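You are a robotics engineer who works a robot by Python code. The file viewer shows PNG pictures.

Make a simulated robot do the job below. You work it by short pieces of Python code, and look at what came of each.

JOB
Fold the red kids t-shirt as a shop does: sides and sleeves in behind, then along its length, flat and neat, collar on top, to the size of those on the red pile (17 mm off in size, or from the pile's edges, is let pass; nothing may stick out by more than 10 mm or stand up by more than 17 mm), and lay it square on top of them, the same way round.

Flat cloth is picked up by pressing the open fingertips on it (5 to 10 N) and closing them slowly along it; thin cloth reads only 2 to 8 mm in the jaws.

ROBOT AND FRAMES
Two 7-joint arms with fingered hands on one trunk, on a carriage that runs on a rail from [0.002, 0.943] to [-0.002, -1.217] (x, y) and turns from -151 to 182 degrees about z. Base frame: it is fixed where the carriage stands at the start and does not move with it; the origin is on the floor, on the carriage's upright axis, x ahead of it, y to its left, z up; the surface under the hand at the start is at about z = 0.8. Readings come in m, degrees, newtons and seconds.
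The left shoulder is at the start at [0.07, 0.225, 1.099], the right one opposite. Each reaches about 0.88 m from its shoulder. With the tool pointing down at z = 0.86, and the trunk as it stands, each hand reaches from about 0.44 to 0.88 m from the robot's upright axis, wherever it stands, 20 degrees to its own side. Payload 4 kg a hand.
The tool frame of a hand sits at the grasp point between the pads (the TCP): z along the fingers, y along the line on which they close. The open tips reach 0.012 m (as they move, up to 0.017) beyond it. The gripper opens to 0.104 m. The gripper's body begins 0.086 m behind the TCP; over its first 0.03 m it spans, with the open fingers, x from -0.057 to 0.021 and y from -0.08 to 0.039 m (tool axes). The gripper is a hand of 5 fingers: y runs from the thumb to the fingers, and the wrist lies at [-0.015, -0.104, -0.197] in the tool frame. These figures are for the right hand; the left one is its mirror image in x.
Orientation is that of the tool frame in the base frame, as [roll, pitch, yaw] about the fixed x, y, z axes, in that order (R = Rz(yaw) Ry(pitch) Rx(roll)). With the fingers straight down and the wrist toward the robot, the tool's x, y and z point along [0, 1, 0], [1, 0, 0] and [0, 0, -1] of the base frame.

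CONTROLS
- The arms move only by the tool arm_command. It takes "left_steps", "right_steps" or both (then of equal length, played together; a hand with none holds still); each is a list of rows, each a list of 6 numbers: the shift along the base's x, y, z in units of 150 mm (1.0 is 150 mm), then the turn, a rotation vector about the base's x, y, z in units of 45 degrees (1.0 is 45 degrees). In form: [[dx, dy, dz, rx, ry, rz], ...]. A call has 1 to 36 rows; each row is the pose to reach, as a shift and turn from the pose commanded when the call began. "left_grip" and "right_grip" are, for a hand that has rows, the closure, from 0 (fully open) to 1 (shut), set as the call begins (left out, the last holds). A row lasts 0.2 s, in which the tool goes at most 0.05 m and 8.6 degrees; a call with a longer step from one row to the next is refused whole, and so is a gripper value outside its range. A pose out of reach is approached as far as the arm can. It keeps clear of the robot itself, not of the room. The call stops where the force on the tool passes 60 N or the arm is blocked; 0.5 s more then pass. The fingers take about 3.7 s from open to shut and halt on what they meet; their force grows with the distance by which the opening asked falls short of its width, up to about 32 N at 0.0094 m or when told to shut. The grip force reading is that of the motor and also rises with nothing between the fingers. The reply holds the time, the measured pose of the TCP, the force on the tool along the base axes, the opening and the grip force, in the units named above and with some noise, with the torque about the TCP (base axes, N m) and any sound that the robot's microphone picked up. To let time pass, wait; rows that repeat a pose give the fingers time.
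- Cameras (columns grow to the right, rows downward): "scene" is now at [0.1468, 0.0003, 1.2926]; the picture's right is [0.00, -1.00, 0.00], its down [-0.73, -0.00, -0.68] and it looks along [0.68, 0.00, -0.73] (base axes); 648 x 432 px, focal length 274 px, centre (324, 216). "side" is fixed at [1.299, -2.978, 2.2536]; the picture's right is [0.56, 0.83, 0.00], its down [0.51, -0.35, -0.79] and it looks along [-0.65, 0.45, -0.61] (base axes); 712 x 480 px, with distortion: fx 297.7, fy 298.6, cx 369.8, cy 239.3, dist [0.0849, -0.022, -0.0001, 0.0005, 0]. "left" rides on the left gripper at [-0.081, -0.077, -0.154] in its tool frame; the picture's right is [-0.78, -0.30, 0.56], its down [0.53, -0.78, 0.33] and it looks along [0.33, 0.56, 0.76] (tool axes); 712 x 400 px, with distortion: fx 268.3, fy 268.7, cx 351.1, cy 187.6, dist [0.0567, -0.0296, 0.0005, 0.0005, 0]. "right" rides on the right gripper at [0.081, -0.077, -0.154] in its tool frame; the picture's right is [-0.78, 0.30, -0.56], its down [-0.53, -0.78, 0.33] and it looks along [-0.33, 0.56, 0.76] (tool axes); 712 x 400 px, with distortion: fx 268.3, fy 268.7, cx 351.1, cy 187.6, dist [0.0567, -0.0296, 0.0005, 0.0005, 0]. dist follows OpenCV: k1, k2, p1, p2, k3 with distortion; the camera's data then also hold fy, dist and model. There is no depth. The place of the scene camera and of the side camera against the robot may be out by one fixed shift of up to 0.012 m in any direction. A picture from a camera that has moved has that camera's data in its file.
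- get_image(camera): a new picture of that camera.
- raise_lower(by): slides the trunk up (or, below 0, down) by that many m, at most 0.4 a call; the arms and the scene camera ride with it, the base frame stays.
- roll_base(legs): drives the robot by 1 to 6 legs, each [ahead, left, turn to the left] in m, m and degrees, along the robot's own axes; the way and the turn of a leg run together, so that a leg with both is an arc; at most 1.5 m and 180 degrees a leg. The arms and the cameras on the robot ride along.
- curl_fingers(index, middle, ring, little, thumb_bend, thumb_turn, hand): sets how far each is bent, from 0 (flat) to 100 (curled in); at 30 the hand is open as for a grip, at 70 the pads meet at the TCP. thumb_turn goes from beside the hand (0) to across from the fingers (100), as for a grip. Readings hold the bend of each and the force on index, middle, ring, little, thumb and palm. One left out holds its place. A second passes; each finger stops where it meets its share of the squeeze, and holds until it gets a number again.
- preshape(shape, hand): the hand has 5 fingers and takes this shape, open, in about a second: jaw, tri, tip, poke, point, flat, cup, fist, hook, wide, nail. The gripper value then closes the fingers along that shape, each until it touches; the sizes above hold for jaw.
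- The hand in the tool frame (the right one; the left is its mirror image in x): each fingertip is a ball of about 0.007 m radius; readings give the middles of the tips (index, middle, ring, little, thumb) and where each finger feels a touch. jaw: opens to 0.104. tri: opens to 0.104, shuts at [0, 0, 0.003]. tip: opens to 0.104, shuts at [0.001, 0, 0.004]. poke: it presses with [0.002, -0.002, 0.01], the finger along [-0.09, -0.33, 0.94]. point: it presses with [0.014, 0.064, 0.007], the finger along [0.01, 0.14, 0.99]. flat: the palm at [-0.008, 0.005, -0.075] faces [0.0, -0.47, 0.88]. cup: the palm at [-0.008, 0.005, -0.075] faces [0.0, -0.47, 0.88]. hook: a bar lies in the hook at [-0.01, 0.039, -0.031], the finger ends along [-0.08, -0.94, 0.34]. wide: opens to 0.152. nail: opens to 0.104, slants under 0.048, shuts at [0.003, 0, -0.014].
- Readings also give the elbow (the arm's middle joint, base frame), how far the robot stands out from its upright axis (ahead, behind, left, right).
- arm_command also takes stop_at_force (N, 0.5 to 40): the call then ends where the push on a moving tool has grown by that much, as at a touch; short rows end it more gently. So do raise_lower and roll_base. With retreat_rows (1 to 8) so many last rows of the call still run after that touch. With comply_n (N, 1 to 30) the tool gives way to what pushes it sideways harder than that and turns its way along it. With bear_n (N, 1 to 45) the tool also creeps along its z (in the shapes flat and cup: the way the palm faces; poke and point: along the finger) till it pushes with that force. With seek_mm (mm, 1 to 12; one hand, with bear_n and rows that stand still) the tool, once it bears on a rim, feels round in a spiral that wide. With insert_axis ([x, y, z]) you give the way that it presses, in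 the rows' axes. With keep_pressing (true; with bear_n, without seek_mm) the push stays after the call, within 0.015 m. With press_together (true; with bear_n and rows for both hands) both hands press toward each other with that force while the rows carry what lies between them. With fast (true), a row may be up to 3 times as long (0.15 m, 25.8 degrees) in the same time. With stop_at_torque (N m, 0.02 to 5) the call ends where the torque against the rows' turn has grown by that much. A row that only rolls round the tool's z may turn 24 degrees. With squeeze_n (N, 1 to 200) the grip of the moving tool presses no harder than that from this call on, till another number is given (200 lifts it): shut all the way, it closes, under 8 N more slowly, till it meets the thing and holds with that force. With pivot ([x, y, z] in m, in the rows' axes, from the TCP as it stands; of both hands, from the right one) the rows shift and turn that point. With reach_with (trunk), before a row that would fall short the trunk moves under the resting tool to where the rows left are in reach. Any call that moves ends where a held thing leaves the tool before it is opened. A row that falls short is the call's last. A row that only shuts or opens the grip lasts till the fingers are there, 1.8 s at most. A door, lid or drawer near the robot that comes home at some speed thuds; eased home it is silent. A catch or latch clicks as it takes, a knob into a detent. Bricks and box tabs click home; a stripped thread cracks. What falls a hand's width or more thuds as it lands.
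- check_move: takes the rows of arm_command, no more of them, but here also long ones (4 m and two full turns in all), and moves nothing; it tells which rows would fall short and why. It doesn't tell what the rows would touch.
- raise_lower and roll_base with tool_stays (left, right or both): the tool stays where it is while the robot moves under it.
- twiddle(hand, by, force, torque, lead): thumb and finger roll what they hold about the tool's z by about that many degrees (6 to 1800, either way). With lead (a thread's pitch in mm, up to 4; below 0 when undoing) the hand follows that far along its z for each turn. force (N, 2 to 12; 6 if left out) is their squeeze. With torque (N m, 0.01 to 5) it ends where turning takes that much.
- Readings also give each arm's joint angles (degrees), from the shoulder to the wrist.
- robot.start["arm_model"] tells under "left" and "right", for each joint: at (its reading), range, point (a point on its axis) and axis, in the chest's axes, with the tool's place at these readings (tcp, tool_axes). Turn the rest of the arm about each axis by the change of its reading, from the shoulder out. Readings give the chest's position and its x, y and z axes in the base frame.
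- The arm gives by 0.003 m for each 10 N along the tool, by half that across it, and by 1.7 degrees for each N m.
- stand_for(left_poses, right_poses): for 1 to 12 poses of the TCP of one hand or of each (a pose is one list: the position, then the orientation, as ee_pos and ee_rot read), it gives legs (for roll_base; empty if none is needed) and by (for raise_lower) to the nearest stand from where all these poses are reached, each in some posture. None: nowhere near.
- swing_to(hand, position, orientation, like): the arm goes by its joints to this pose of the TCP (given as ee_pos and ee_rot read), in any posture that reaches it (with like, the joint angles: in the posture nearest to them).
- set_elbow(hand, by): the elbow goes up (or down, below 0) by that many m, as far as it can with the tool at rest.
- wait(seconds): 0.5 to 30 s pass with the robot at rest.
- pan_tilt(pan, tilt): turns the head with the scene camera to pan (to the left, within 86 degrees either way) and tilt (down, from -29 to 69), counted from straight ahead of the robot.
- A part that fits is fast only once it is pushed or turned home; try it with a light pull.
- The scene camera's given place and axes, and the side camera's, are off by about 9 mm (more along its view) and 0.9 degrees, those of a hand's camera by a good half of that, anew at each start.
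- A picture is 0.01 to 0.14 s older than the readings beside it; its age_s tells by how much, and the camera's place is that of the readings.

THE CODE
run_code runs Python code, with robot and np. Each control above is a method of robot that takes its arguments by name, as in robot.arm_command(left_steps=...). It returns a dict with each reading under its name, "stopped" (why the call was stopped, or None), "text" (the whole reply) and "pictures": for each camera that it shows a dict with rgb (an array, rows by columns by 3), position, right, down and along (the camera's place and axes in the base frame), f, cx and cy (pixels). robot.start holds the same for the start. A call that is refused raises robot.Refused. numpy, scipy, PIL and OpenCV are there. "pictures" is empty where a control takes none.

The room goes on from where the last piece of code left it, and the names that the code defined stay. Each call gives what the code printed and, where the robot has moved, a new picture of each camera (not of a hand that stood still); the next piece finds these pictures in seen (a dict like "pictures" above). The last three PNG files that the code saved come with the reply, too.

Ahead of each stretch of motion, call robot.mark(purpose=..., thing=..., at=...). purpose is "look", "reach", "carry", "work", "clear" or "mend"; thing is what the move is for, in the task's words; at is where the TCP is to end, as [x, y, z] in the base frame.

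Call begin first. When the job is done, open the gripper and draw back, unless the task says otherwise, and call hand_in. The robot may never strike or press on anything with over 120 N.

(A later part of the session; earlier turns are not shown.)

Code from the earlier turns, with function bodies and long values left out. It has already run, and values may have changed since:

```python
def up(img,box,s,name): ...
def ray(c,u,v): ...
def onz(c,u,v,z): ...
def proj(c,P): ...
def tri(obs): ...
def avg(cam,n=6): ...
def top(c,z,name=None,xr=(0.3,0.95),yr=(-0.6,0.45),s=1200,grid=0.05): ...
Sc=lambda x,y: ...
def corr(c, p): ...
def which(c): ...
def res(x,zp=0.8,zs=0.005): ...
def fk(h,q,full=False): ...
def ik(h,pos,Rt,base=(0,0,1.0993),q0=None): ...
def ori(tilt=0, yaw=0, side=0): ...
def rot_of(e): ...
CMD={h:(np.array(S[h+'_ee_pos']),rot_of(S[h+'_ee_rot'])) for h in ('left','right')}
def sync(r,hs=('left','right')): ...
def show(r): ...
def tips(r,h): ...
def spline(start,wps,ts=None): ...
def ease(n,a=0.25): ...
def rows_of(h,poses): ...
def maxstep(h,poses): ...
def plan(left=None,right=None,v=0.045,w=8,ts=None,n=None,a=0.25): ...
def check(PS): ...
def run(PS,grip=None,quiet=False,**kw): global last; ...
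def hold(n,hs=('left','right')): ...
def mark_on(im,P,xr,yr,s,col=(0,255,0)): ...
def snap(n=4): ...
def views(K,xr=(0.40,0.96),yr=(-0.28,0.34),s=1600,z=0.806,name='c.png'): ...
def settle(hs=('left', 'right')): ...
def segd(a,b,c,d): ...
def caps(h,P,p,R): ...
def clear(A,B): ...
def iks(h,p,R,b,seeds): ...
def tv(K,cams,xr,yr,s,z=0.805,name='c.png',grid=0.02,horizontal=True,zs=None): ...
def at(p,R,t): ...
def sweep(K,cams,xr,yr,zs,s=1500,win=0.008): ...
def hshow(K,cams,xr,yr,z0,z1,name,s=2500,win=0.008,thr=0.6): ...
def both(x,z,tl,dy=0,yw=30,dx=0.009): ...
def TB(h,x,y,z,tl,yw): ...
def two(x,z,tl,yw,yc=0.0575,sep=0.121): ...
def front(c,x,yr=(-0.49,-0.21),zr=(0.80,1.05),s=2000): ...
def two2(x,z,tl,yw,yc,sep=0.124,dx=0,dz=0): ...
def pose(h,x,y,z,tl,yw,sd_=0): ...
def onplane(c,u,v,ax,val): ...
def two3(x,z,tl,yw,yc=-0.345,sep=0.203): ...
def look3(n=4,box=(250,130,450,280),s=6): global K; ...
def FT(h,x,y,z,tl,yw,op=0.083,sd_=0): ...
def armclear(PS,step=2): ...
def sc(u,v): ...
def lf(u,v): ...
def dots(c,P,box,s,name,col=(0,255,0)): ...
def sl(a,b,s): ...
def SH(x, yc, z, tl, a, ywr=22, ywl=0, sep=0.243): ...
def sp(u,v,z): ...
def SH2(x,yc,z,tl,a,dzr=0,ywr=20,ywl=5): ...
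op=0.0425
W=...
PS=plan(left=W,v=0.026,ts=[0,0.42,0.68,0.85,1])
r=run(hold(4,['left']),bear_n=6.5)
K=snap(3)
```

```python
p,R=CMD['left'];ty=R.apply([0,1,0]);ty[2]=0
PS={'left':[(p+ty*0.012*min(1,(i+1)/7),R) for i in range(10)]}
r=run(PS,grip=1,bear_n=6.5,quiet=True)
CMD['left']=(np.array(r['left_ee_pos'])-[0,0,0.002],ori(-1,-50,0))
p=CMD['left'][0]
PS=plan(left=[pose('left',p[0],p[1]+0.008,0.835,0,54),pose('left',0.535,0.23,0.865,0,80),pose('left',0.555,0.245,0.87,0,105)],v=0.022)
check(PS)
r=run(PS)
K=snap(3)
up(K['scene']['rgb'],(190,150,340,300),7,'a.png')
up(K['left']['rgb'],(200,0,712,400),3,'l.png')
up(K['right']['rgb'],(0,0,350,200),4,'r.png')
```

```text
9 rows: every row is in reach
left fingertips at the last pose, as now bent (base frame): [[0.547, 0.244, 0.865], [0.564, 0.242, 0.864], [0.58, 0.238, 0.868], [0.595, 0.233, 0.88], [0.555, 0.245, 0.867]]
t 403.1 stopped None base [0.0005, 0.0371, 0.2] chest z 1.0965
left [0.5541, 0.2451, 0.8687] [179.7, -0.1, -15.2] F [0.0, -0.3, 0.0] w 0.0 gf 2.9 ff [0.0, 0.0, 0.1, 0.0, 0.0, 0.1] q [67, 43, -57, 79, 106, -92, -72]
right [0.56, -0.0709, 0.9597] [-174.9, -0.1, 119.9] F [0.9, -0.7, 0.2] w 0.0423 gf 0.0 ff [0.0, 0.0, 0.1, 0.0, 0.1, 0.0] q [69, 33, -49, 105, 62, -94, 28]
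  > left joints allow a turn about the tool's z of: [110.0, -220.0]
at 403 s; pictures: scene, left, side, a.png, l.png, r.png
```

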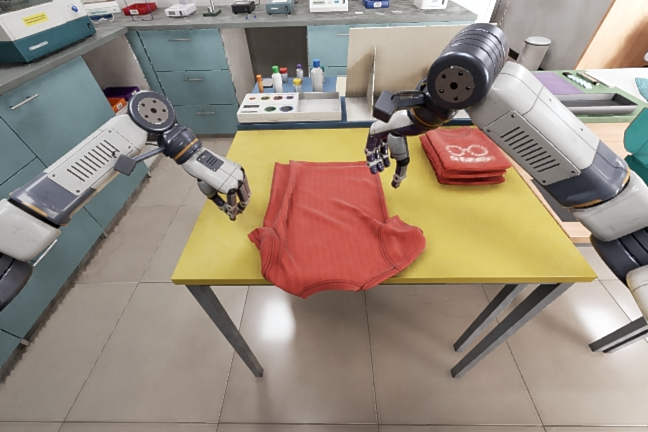

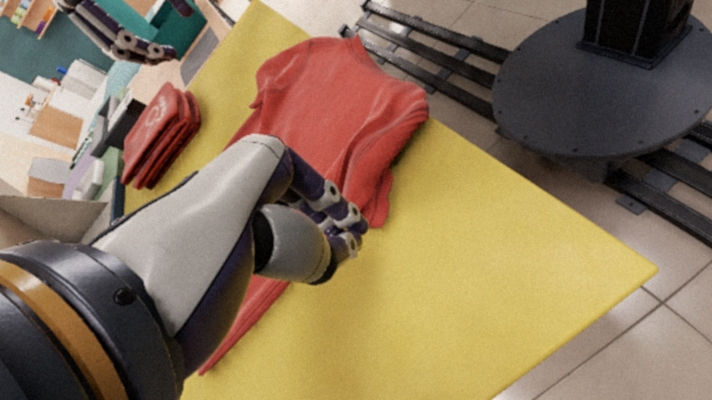

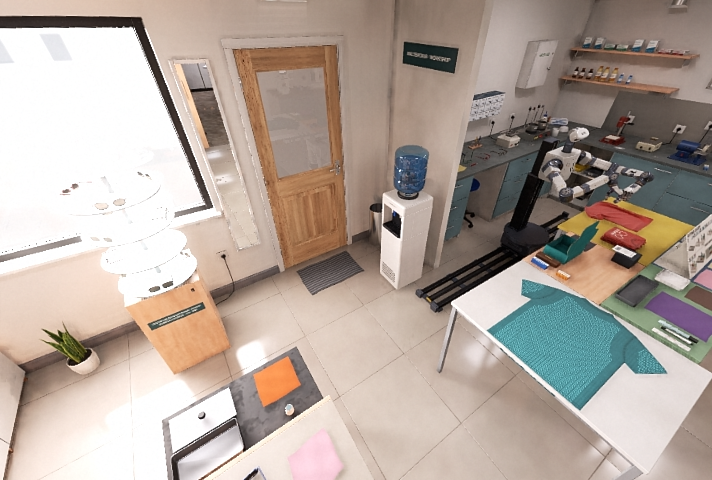

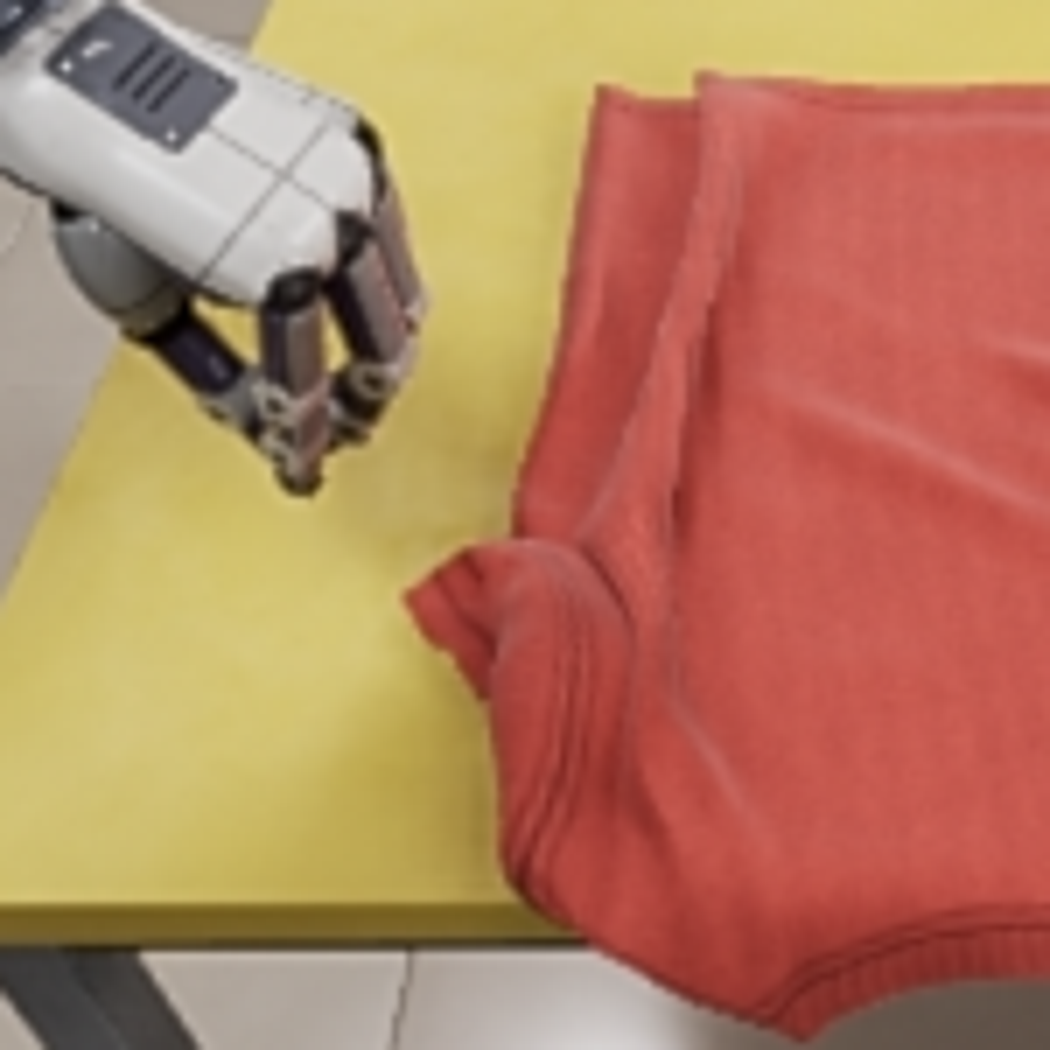

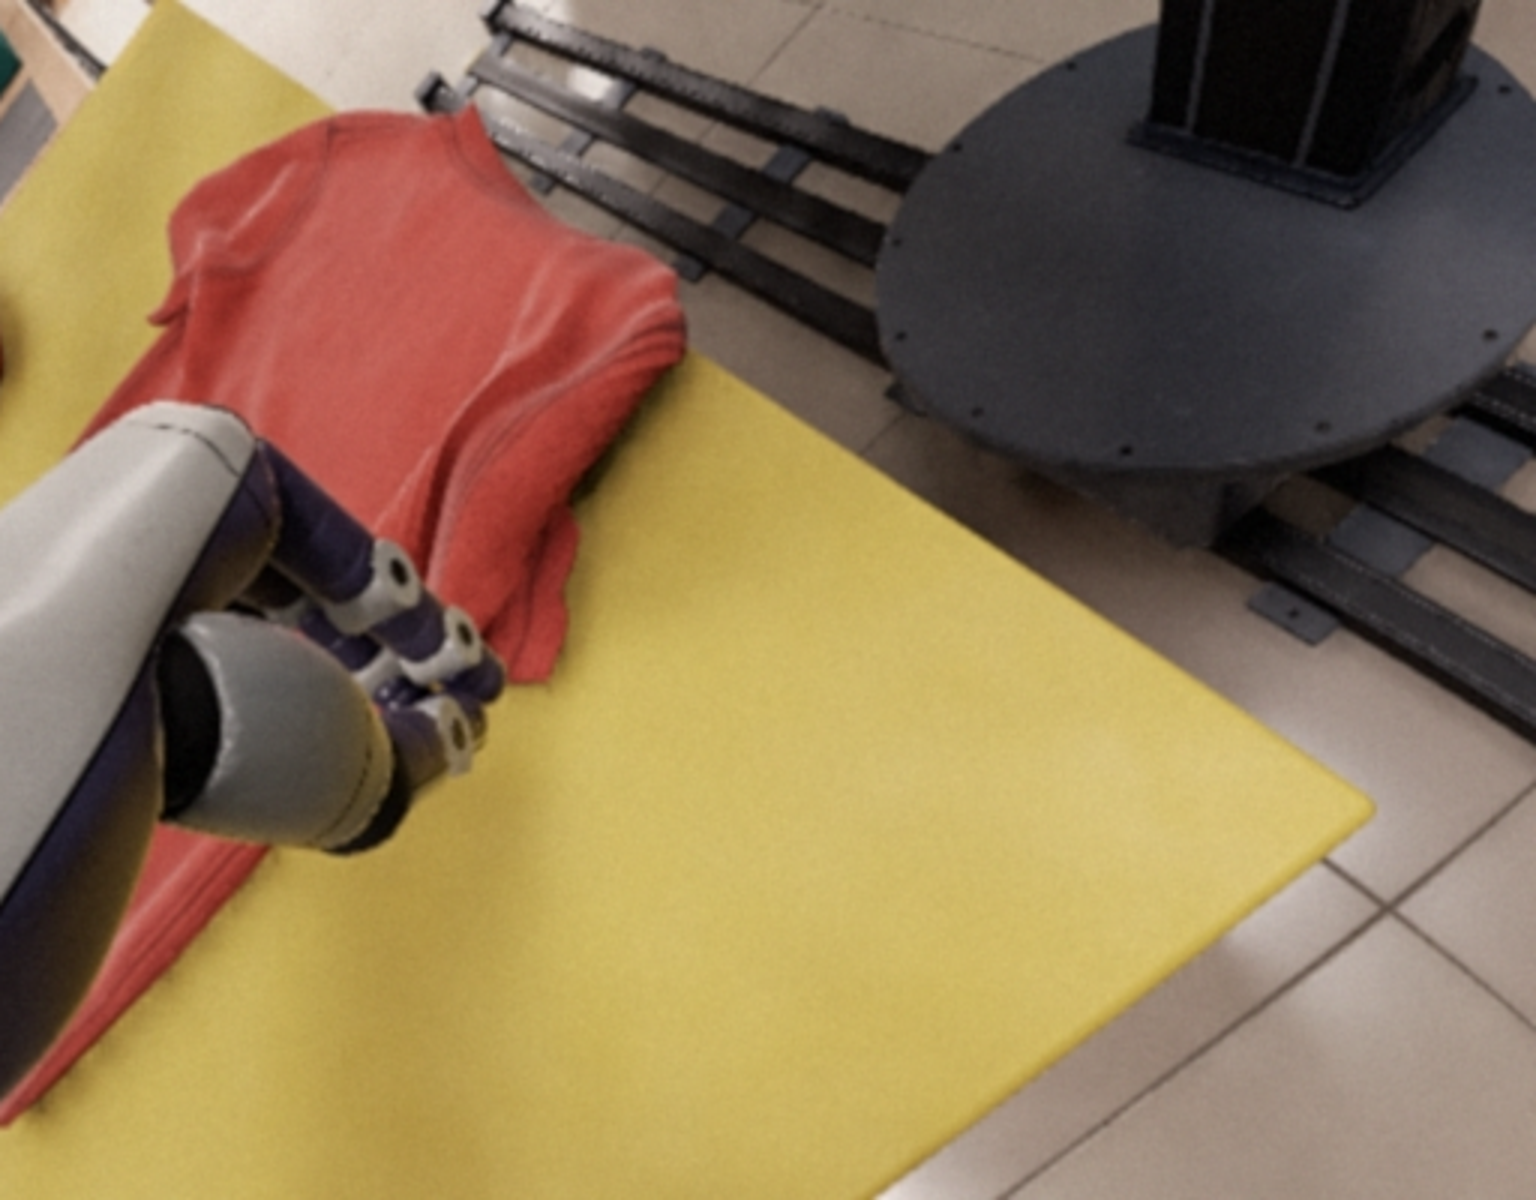

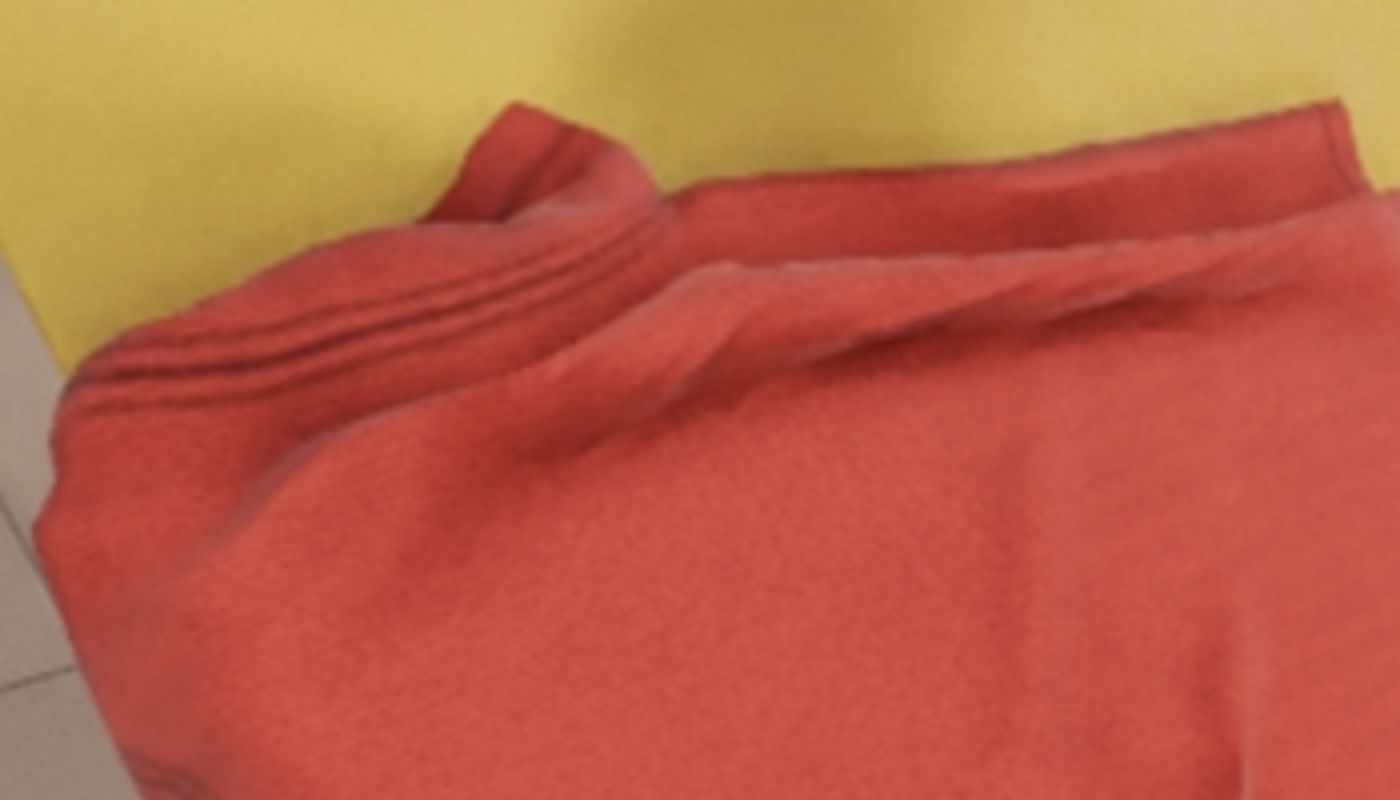

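```python
K=snap(6)
tv(K,['scene','left','right'],(0.42,0.62),(0.12,0.25),4000,z=0.806,name='a.png');
```

```text
at 403 s; pictures: a.png
```

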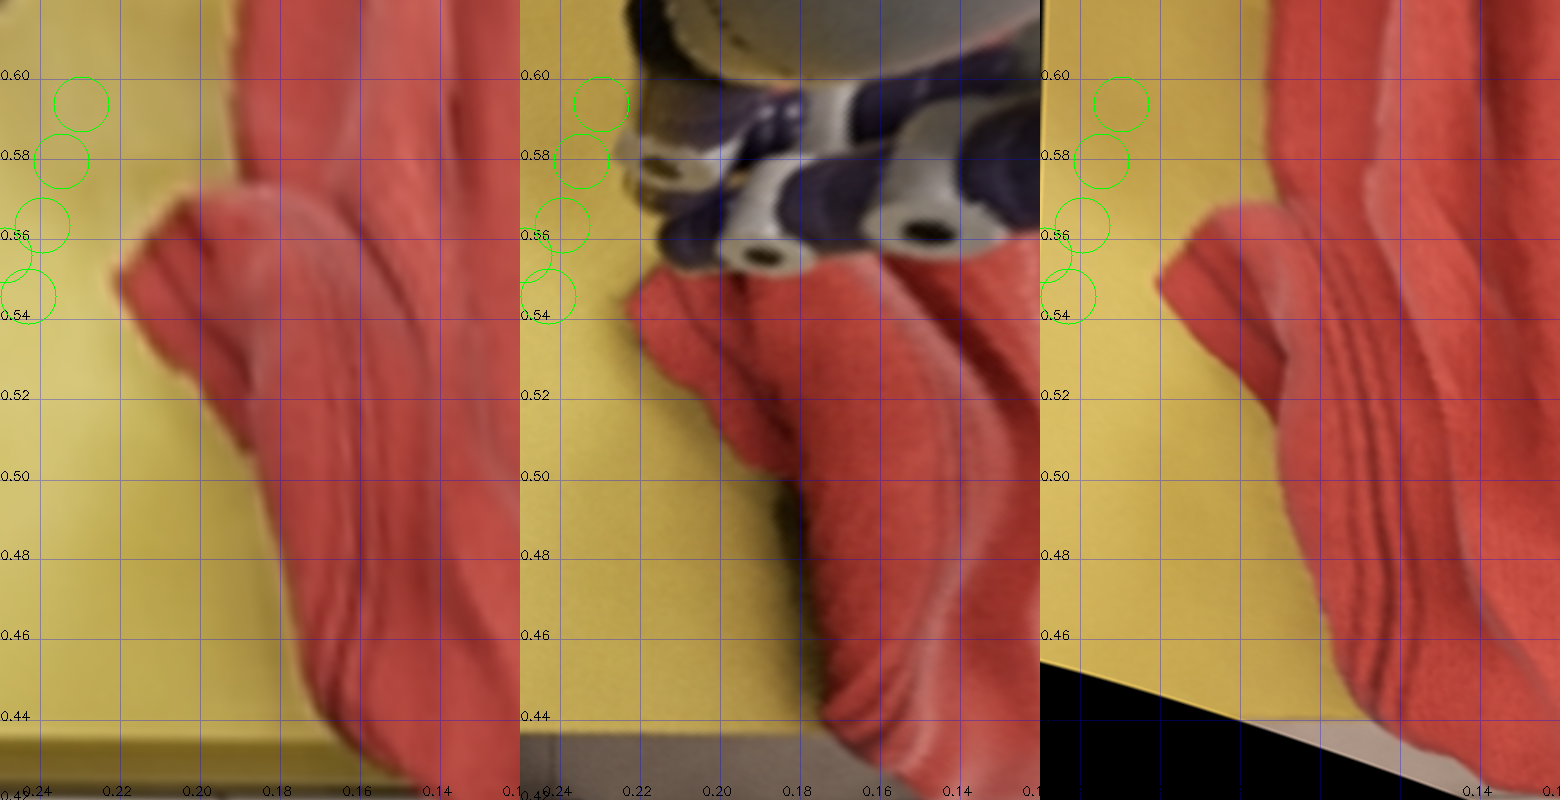

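```python
op=0.036
W=[FT('left',0.532,0.212,0.845,-1,78,op),FT('left',0.527,0.201,0.820,-1,65,op),FT('left',0.530,0.185,0.8155,-1,65,op),FT('left',0.535,0.161,0.8145,-1,65,op)]
PS=plan(left=W,n=13,ts=[0,0.42,0.62,0.78,1])
check(PS);print(maxstep('left',PS['left']),W[-1][0])
r=run(PS,grip=1-op/0.104,quiet=True)
r=run(hold(4,['left']),bear_n=6.5)
print(tips(r,'left').round(4))
K=snap(3)
up(K['scene']['rgb'],(215,190,315,280),9,'a.png')
up(K['left']['rgb'],(250,100,510,350),4,'l.png')
```

```text
13 rows: every row is in reach
left fingertips at the last pose, as now bent (base frame): [[0.517, 0.177, 0.812], [0.532, 0.185, 0.813], [0.547, 0.191, 0.817], [0.562, 0.196, 0.829], [0.52, 0.187, 0.816]]
(np.float64(0.016704795880449524), np.float64(7.829740594529547)) [0.52198861 0.18298751 0.81894443]
t 407.6 stopped None base [0.0005, 0.0371, 0.2] chest z 1.0961
left [0.5213, 0.1829, 0.8134] [-179.5, 0.0, 24.7] F [0.6, 0.0, 6.2] w 0.0345 gf 0.0 ff [0.0, 0.0, 0.0, 0.1, 0.0, 0.0] q [58, 50, -62, 105, 82, -62, -18]
right [0.5593, -0.0711, 0.9599] [-175.0, -0.1, 119.9] F [0.7, -0.6, 0.4] w 0.0423 gf 0.1 ff [0.0, 0.0, 0.0, 0.1, 0.0, 0.0] q [69, 33, -49, 105, 62, -94, 28]
  > left joints allow a turn about the tool's z of: [160.0, -170.0]
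[[0.5261 0.1581 0.8093]
 [0.5428 0.1654 0.8093]
 [0.5571 0.1721 0.8119]
 [0.5714 0.176  0.8251]
 [0.5102 0.206  0.8106]]
at 408 s; pictures: scene, left, side, a.png, l.png
```

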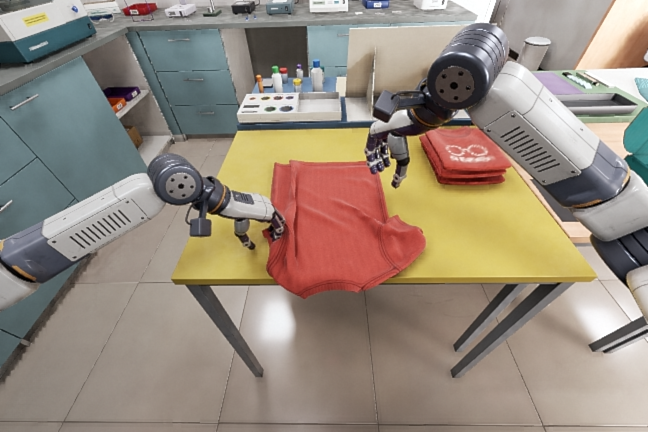

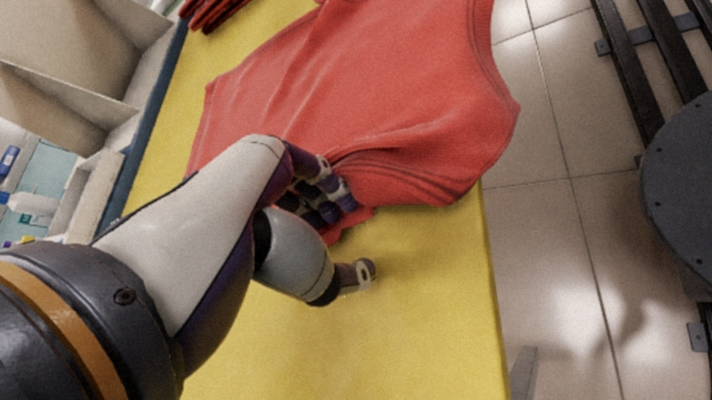

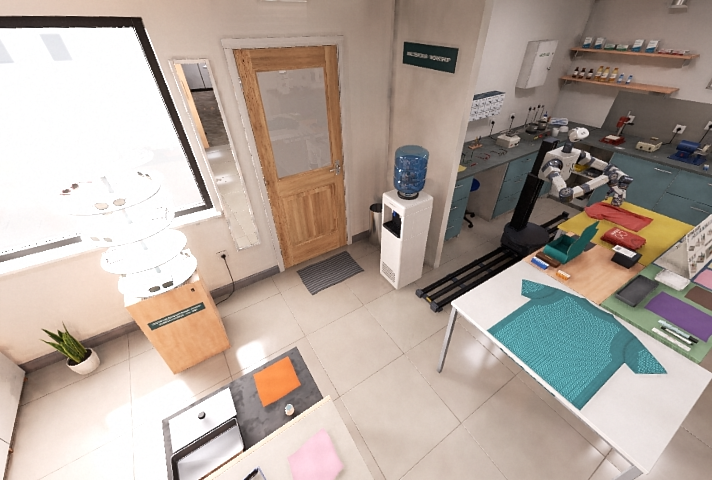

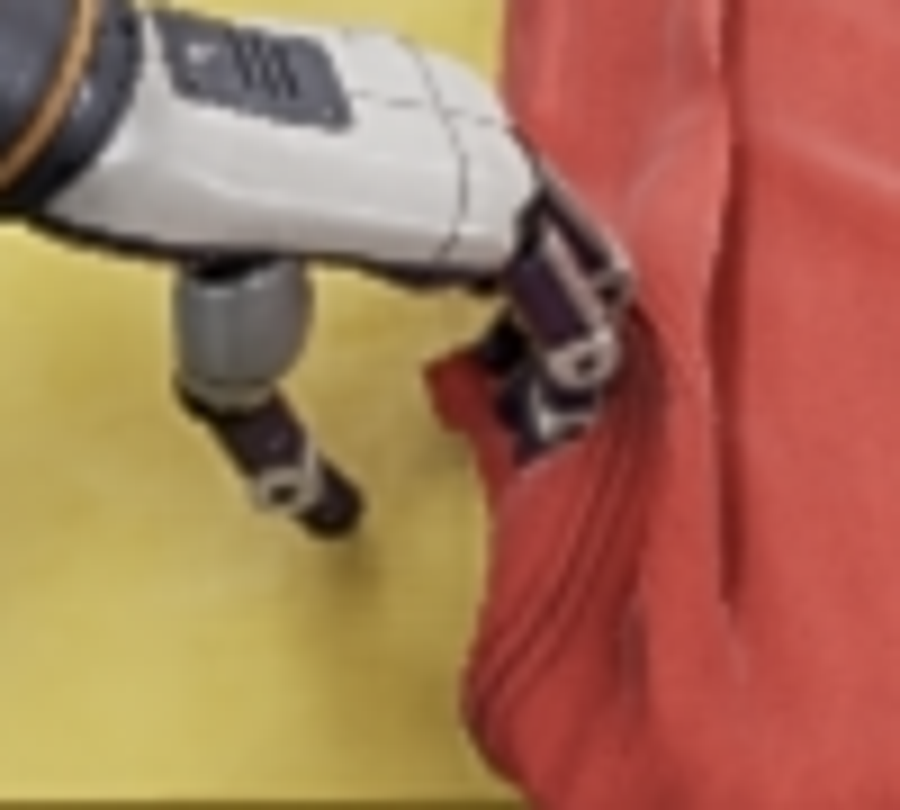

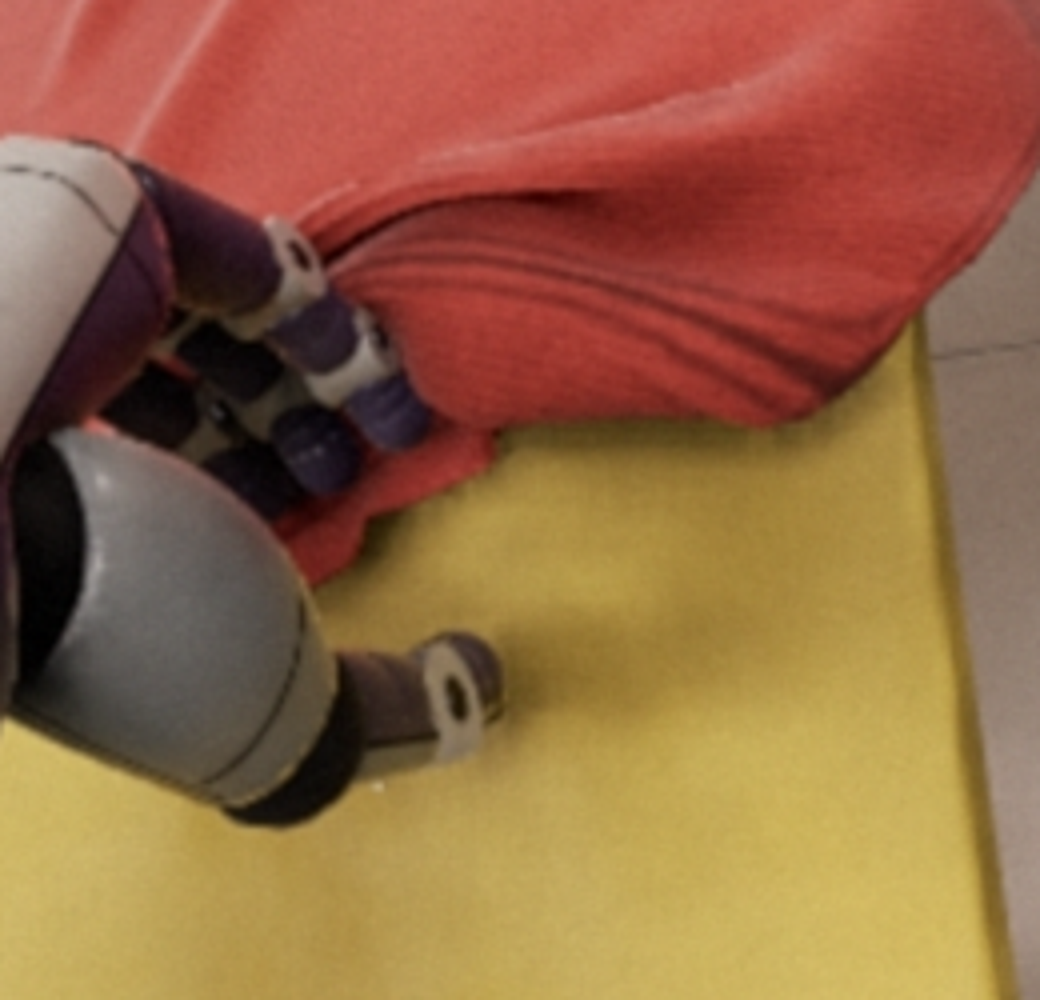

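```python
p,R=CMD['left'];ty=R.apply([0,1,0]);ty[2]=0
PS={'left':[(p+ty*0.026*min(1,(i+1.5)/6),R) for i in range(10)]}
r=run(PS,grip=1,bear_n=6.5)
print(tips(r,'left').round(4))
CMD['left']=(np.array(r['left_ee_pos'])-[0,0,0.002],ori(-1,-65,0))
K=snap(3)
up(K['scene']['rgb'],(215,190,315,280),9,'a.png')
up(K['left']['rgb'],(250,100,510,350),4,'l.png')
```

```text
t 409.9 stopped None base [0.0005, 0.0371, 0.2] chest z 1.0961
left [0.5323, 0.1596, 0.8129] [-179.2, 0.0, 24.7] F [0.7, -0.2, 6.0] w 0.0 gf 32.1 ff [0.0, 0.0, 0.0, 0.0, 0.0, 0.0] q [59, 46, -63, 103, 80, -63, -16]
right [0.5595, -0.071, 0.9599] [-174.9, -0.1, 119.9] F [0.8, -0.6, 0.1] w 0.0423 gf 0.1 ff [0.0, 0.0, 0.1, 0.1, 0.1, 0.0] q [69, 33, -49, 105, 62, -94, 28]
  > left joints allow a turn about the tool's z of: [160.0, -170.0]
[[0.528  0.1554 0.8083]
 [0.5424 0.1643 0.8085]
 [0.5567 0.1709 0.8134]
 [0.5729 0.1751 0.8242]
 [0.5345 0.1592 0.8105]]
at 410 s; pictures: scene, left, side, a.png, l.png
```

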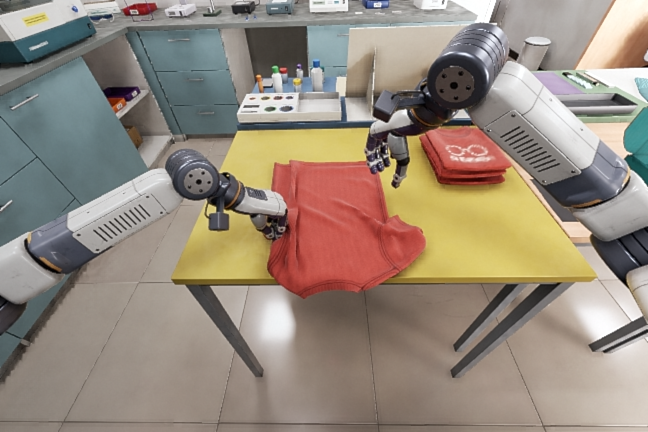

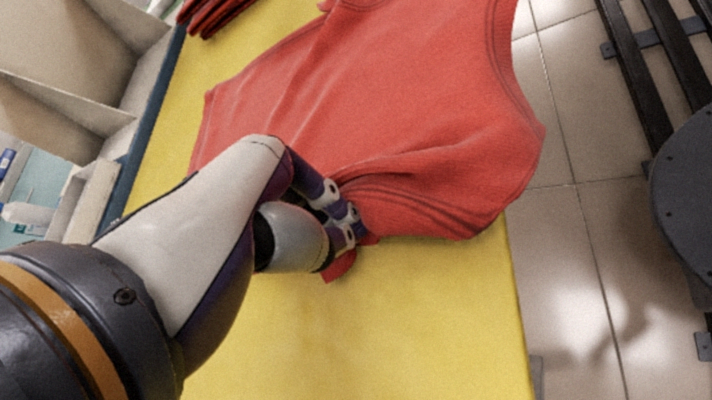

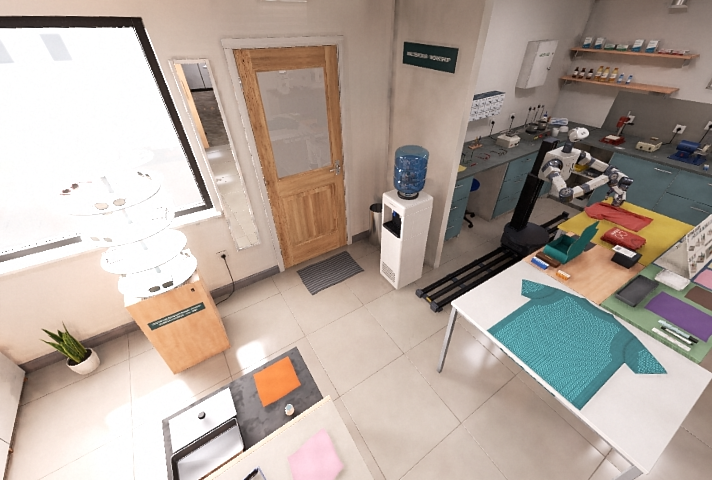

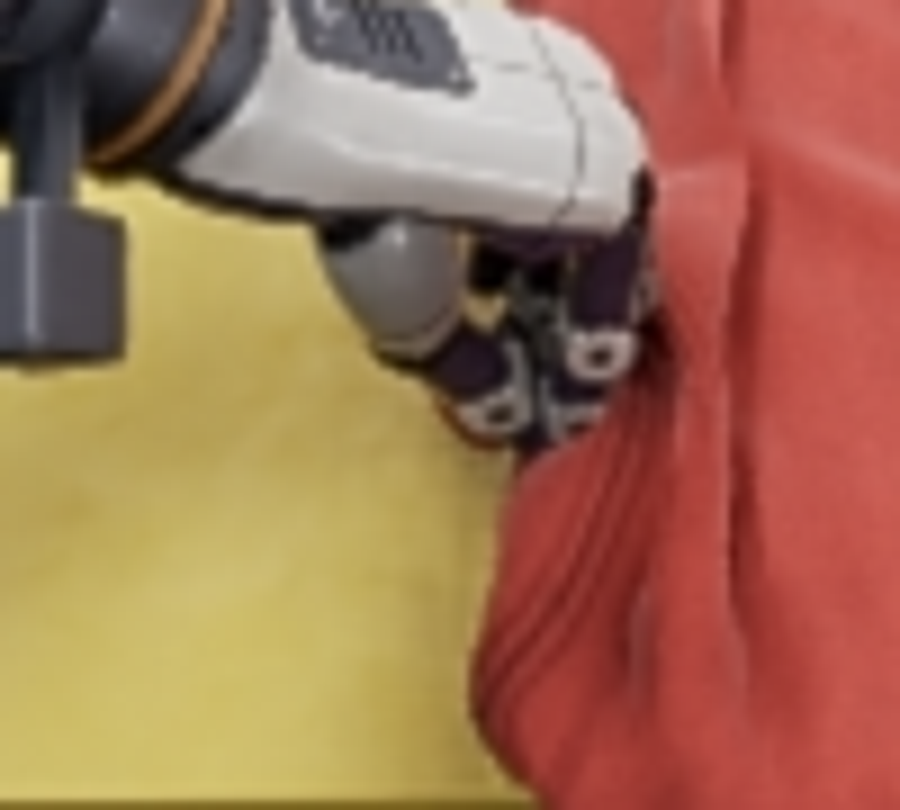

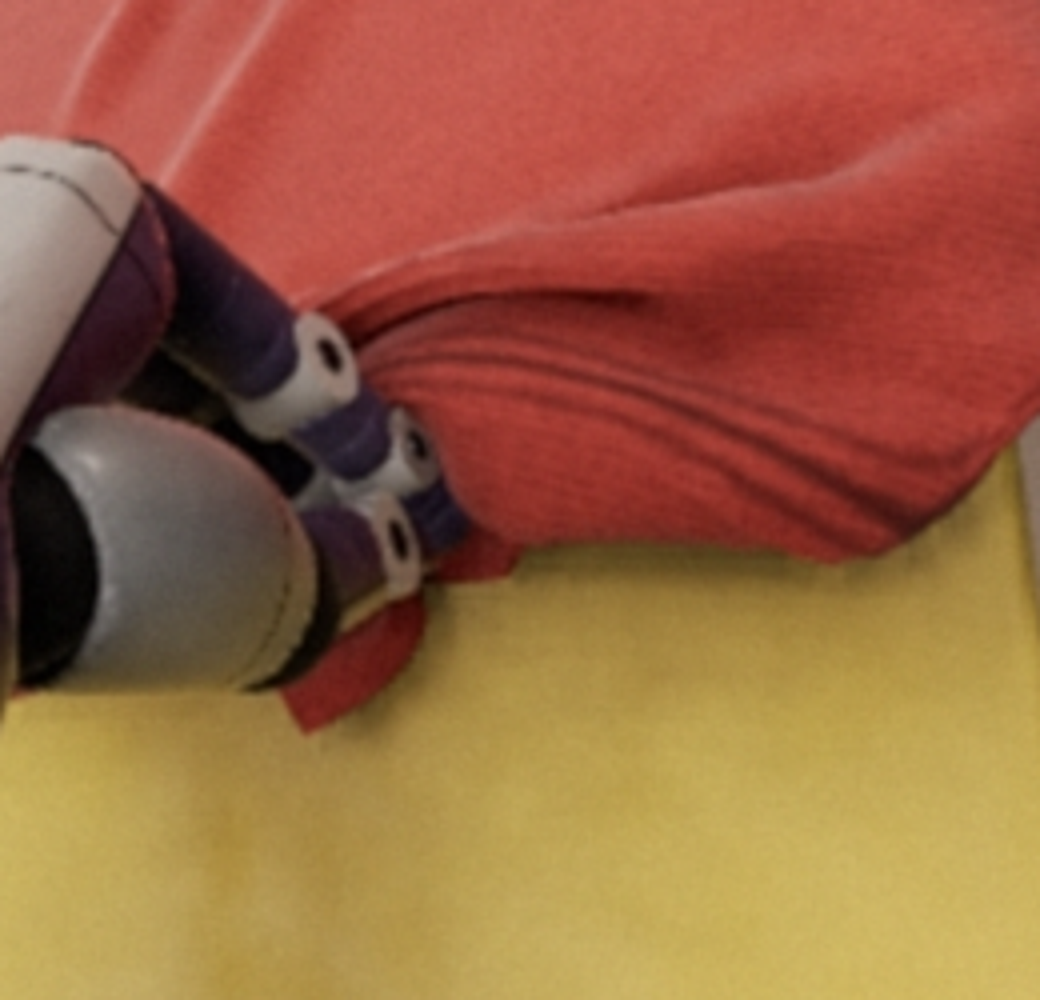

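```python
PS=plan(left=[pose('left',0.53,0.19,0.828,0,68),pose('left',0.54,0.228,0.855,0,88),pose('left',0.56,0.252,0.87,0,110)],v=0.022)
r=run(PS)
K=snap(3)
up(K['scene']['rgb'],(190,150,340,300),7,'a.png')
up(K['left']['rgb'],(200,0,712,400),3,'l.png')
up(K['right']['rgb'],(0,0,350,200),4,'r.png')
```

```text
t 412.5 stopped None base [0.0005, 0.0371, 0.2] chest z 1.0961
left [0.5591, 0.2522, 0.8689] [179.7, 0.0, -20.3] F [0.1, -0.3, -0.1] w 0.0 gf 3.4 ff [0.0, 0.0, 0.0, 0.0, 0.0, 0.1] q [68, 41, -58, 75, 106, -96, -77]
right [0.5599, -0.0709, 0.9598] [-174.9, -0.1, 119.9] F [0.8, -0.6, 0.3] w 0.0423 gf 0.1 ff [0.1, 0.0, 0.0, 0.0, 0.0, 0.0] q [69, 33, -49, 105, 62, -94, 28]
  > left joints allow a turn about the tool's z of: [100.0, -230.0]
at 413 s; pictures: scene, left, side, a.png, l.png, r.png
```

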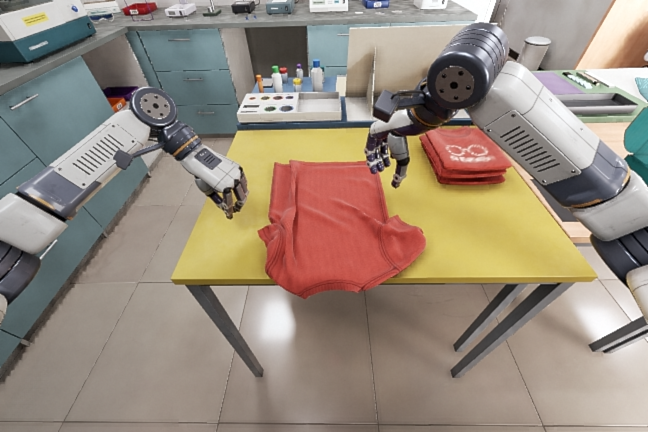

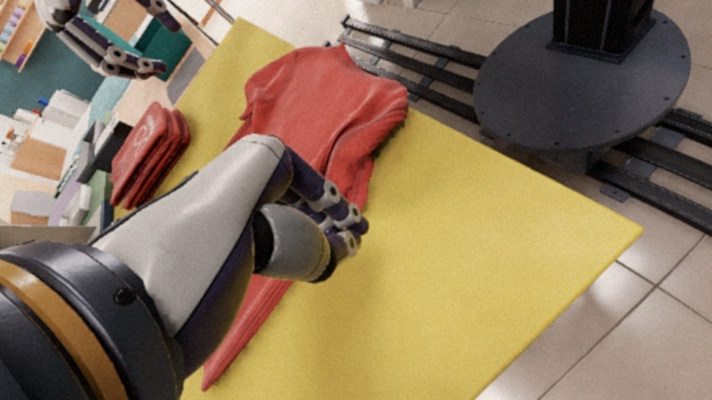

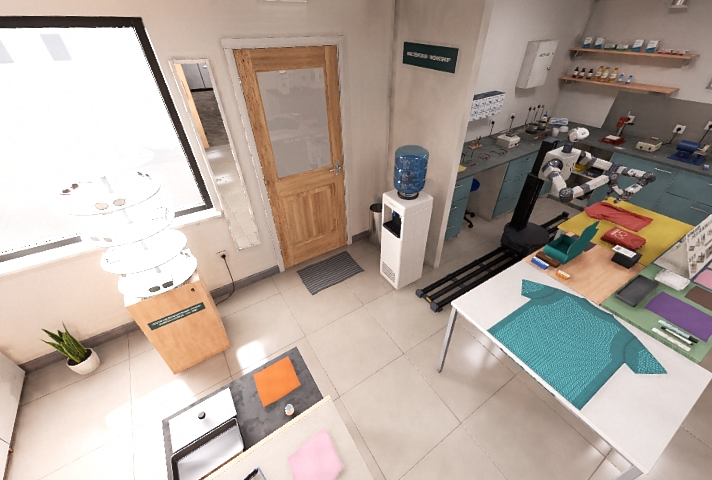

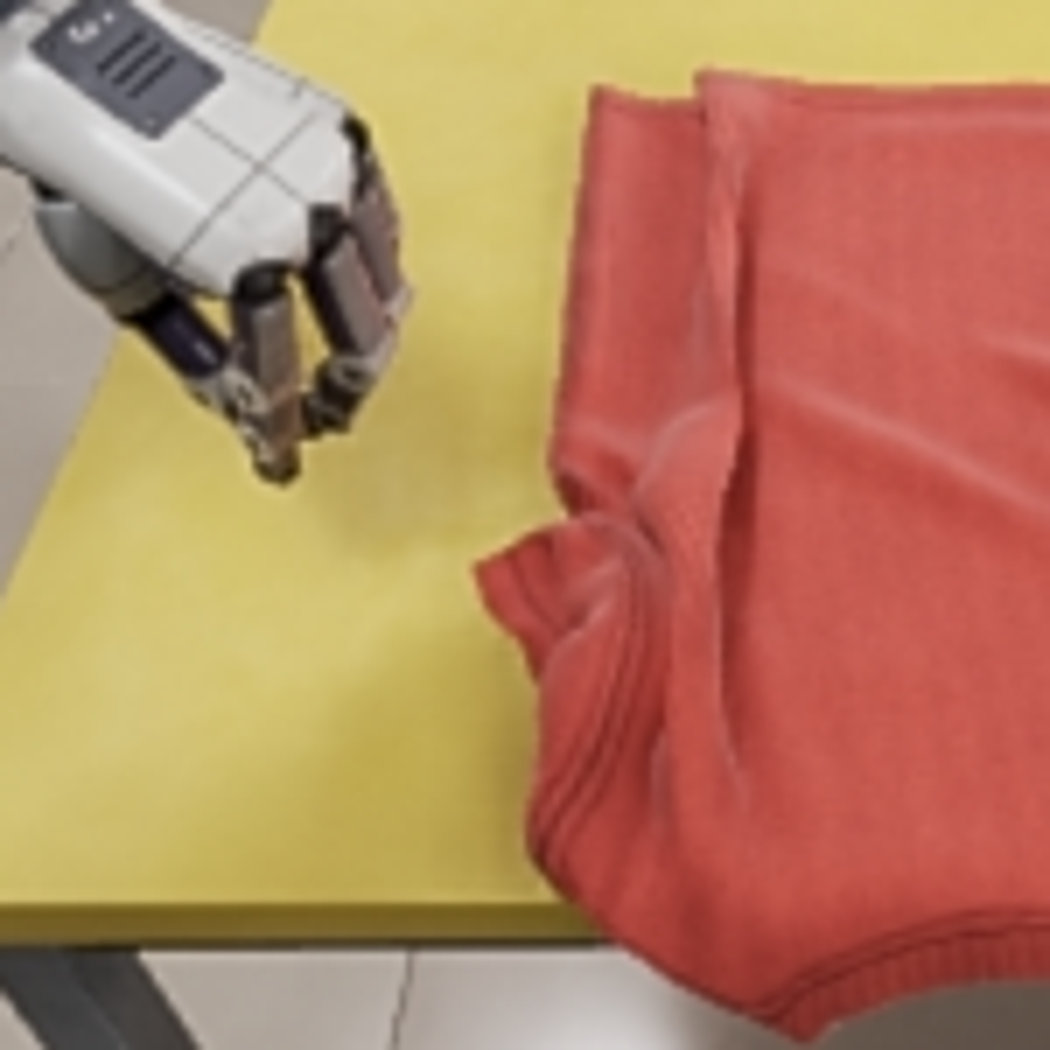

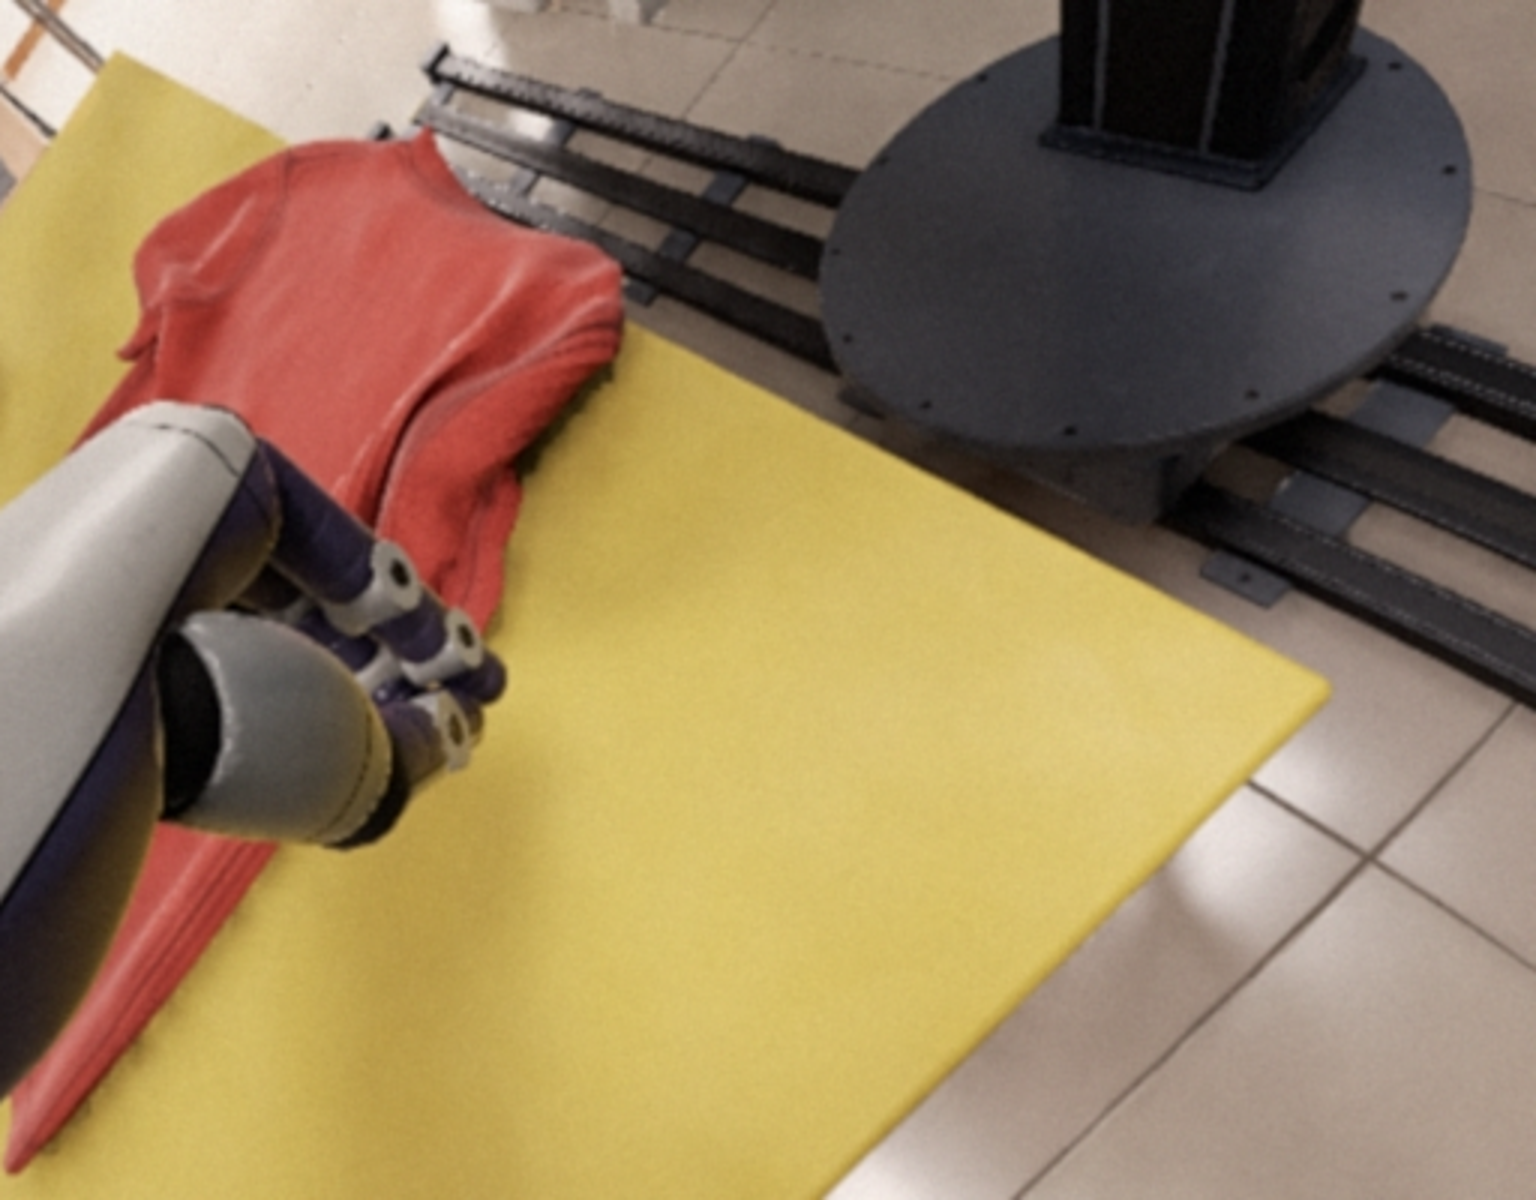

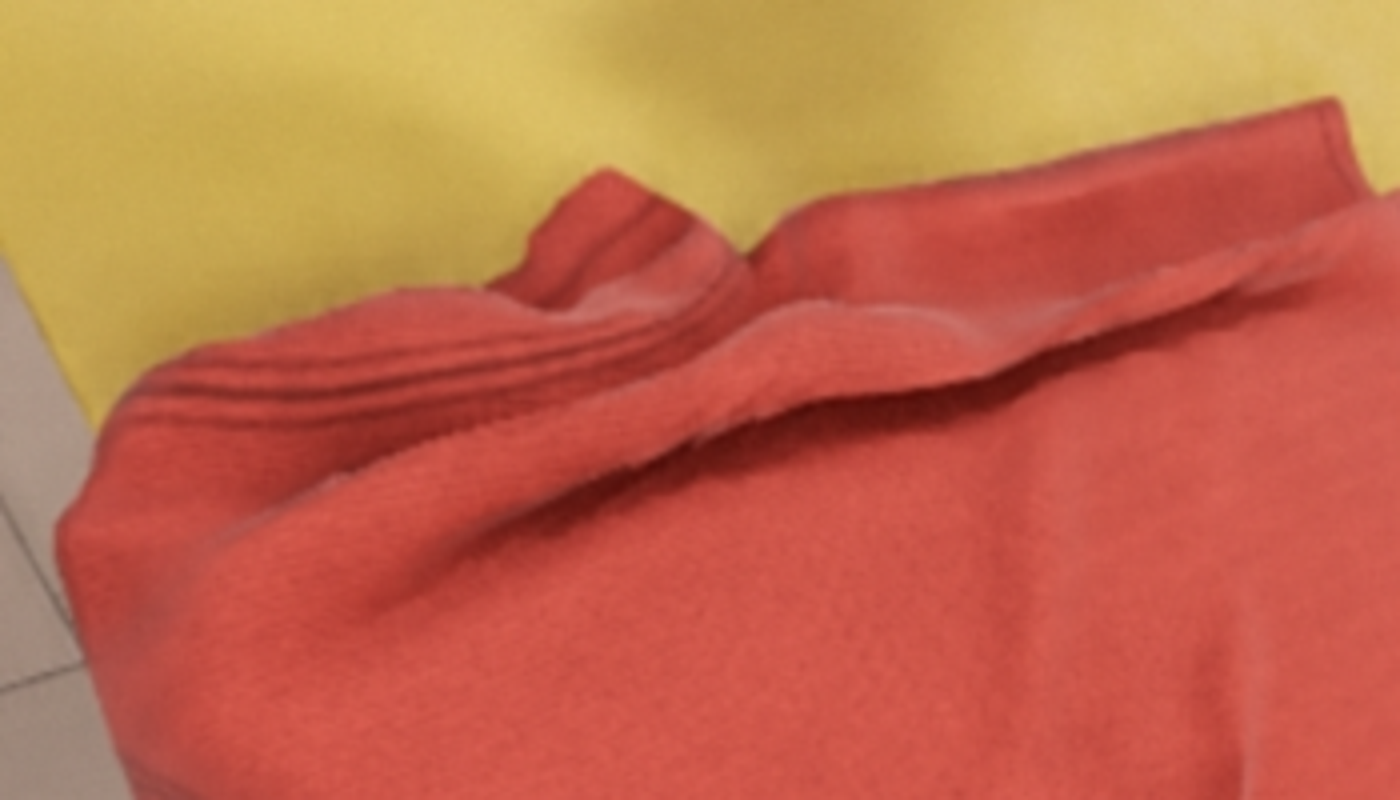

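```python
K=snap(6)
tv(K,['scene','left','right'],(0.40,0.62),(0.08,0.21),4000,z=0.815,name='a.png');
Z,Q=hshow(K,['scene','right'],(0.43,0.60),(0.08,0.20),0.80,0.85,'h.png',s=4000)
```

```text
at 413 s; pictures: a.png, h.png
```

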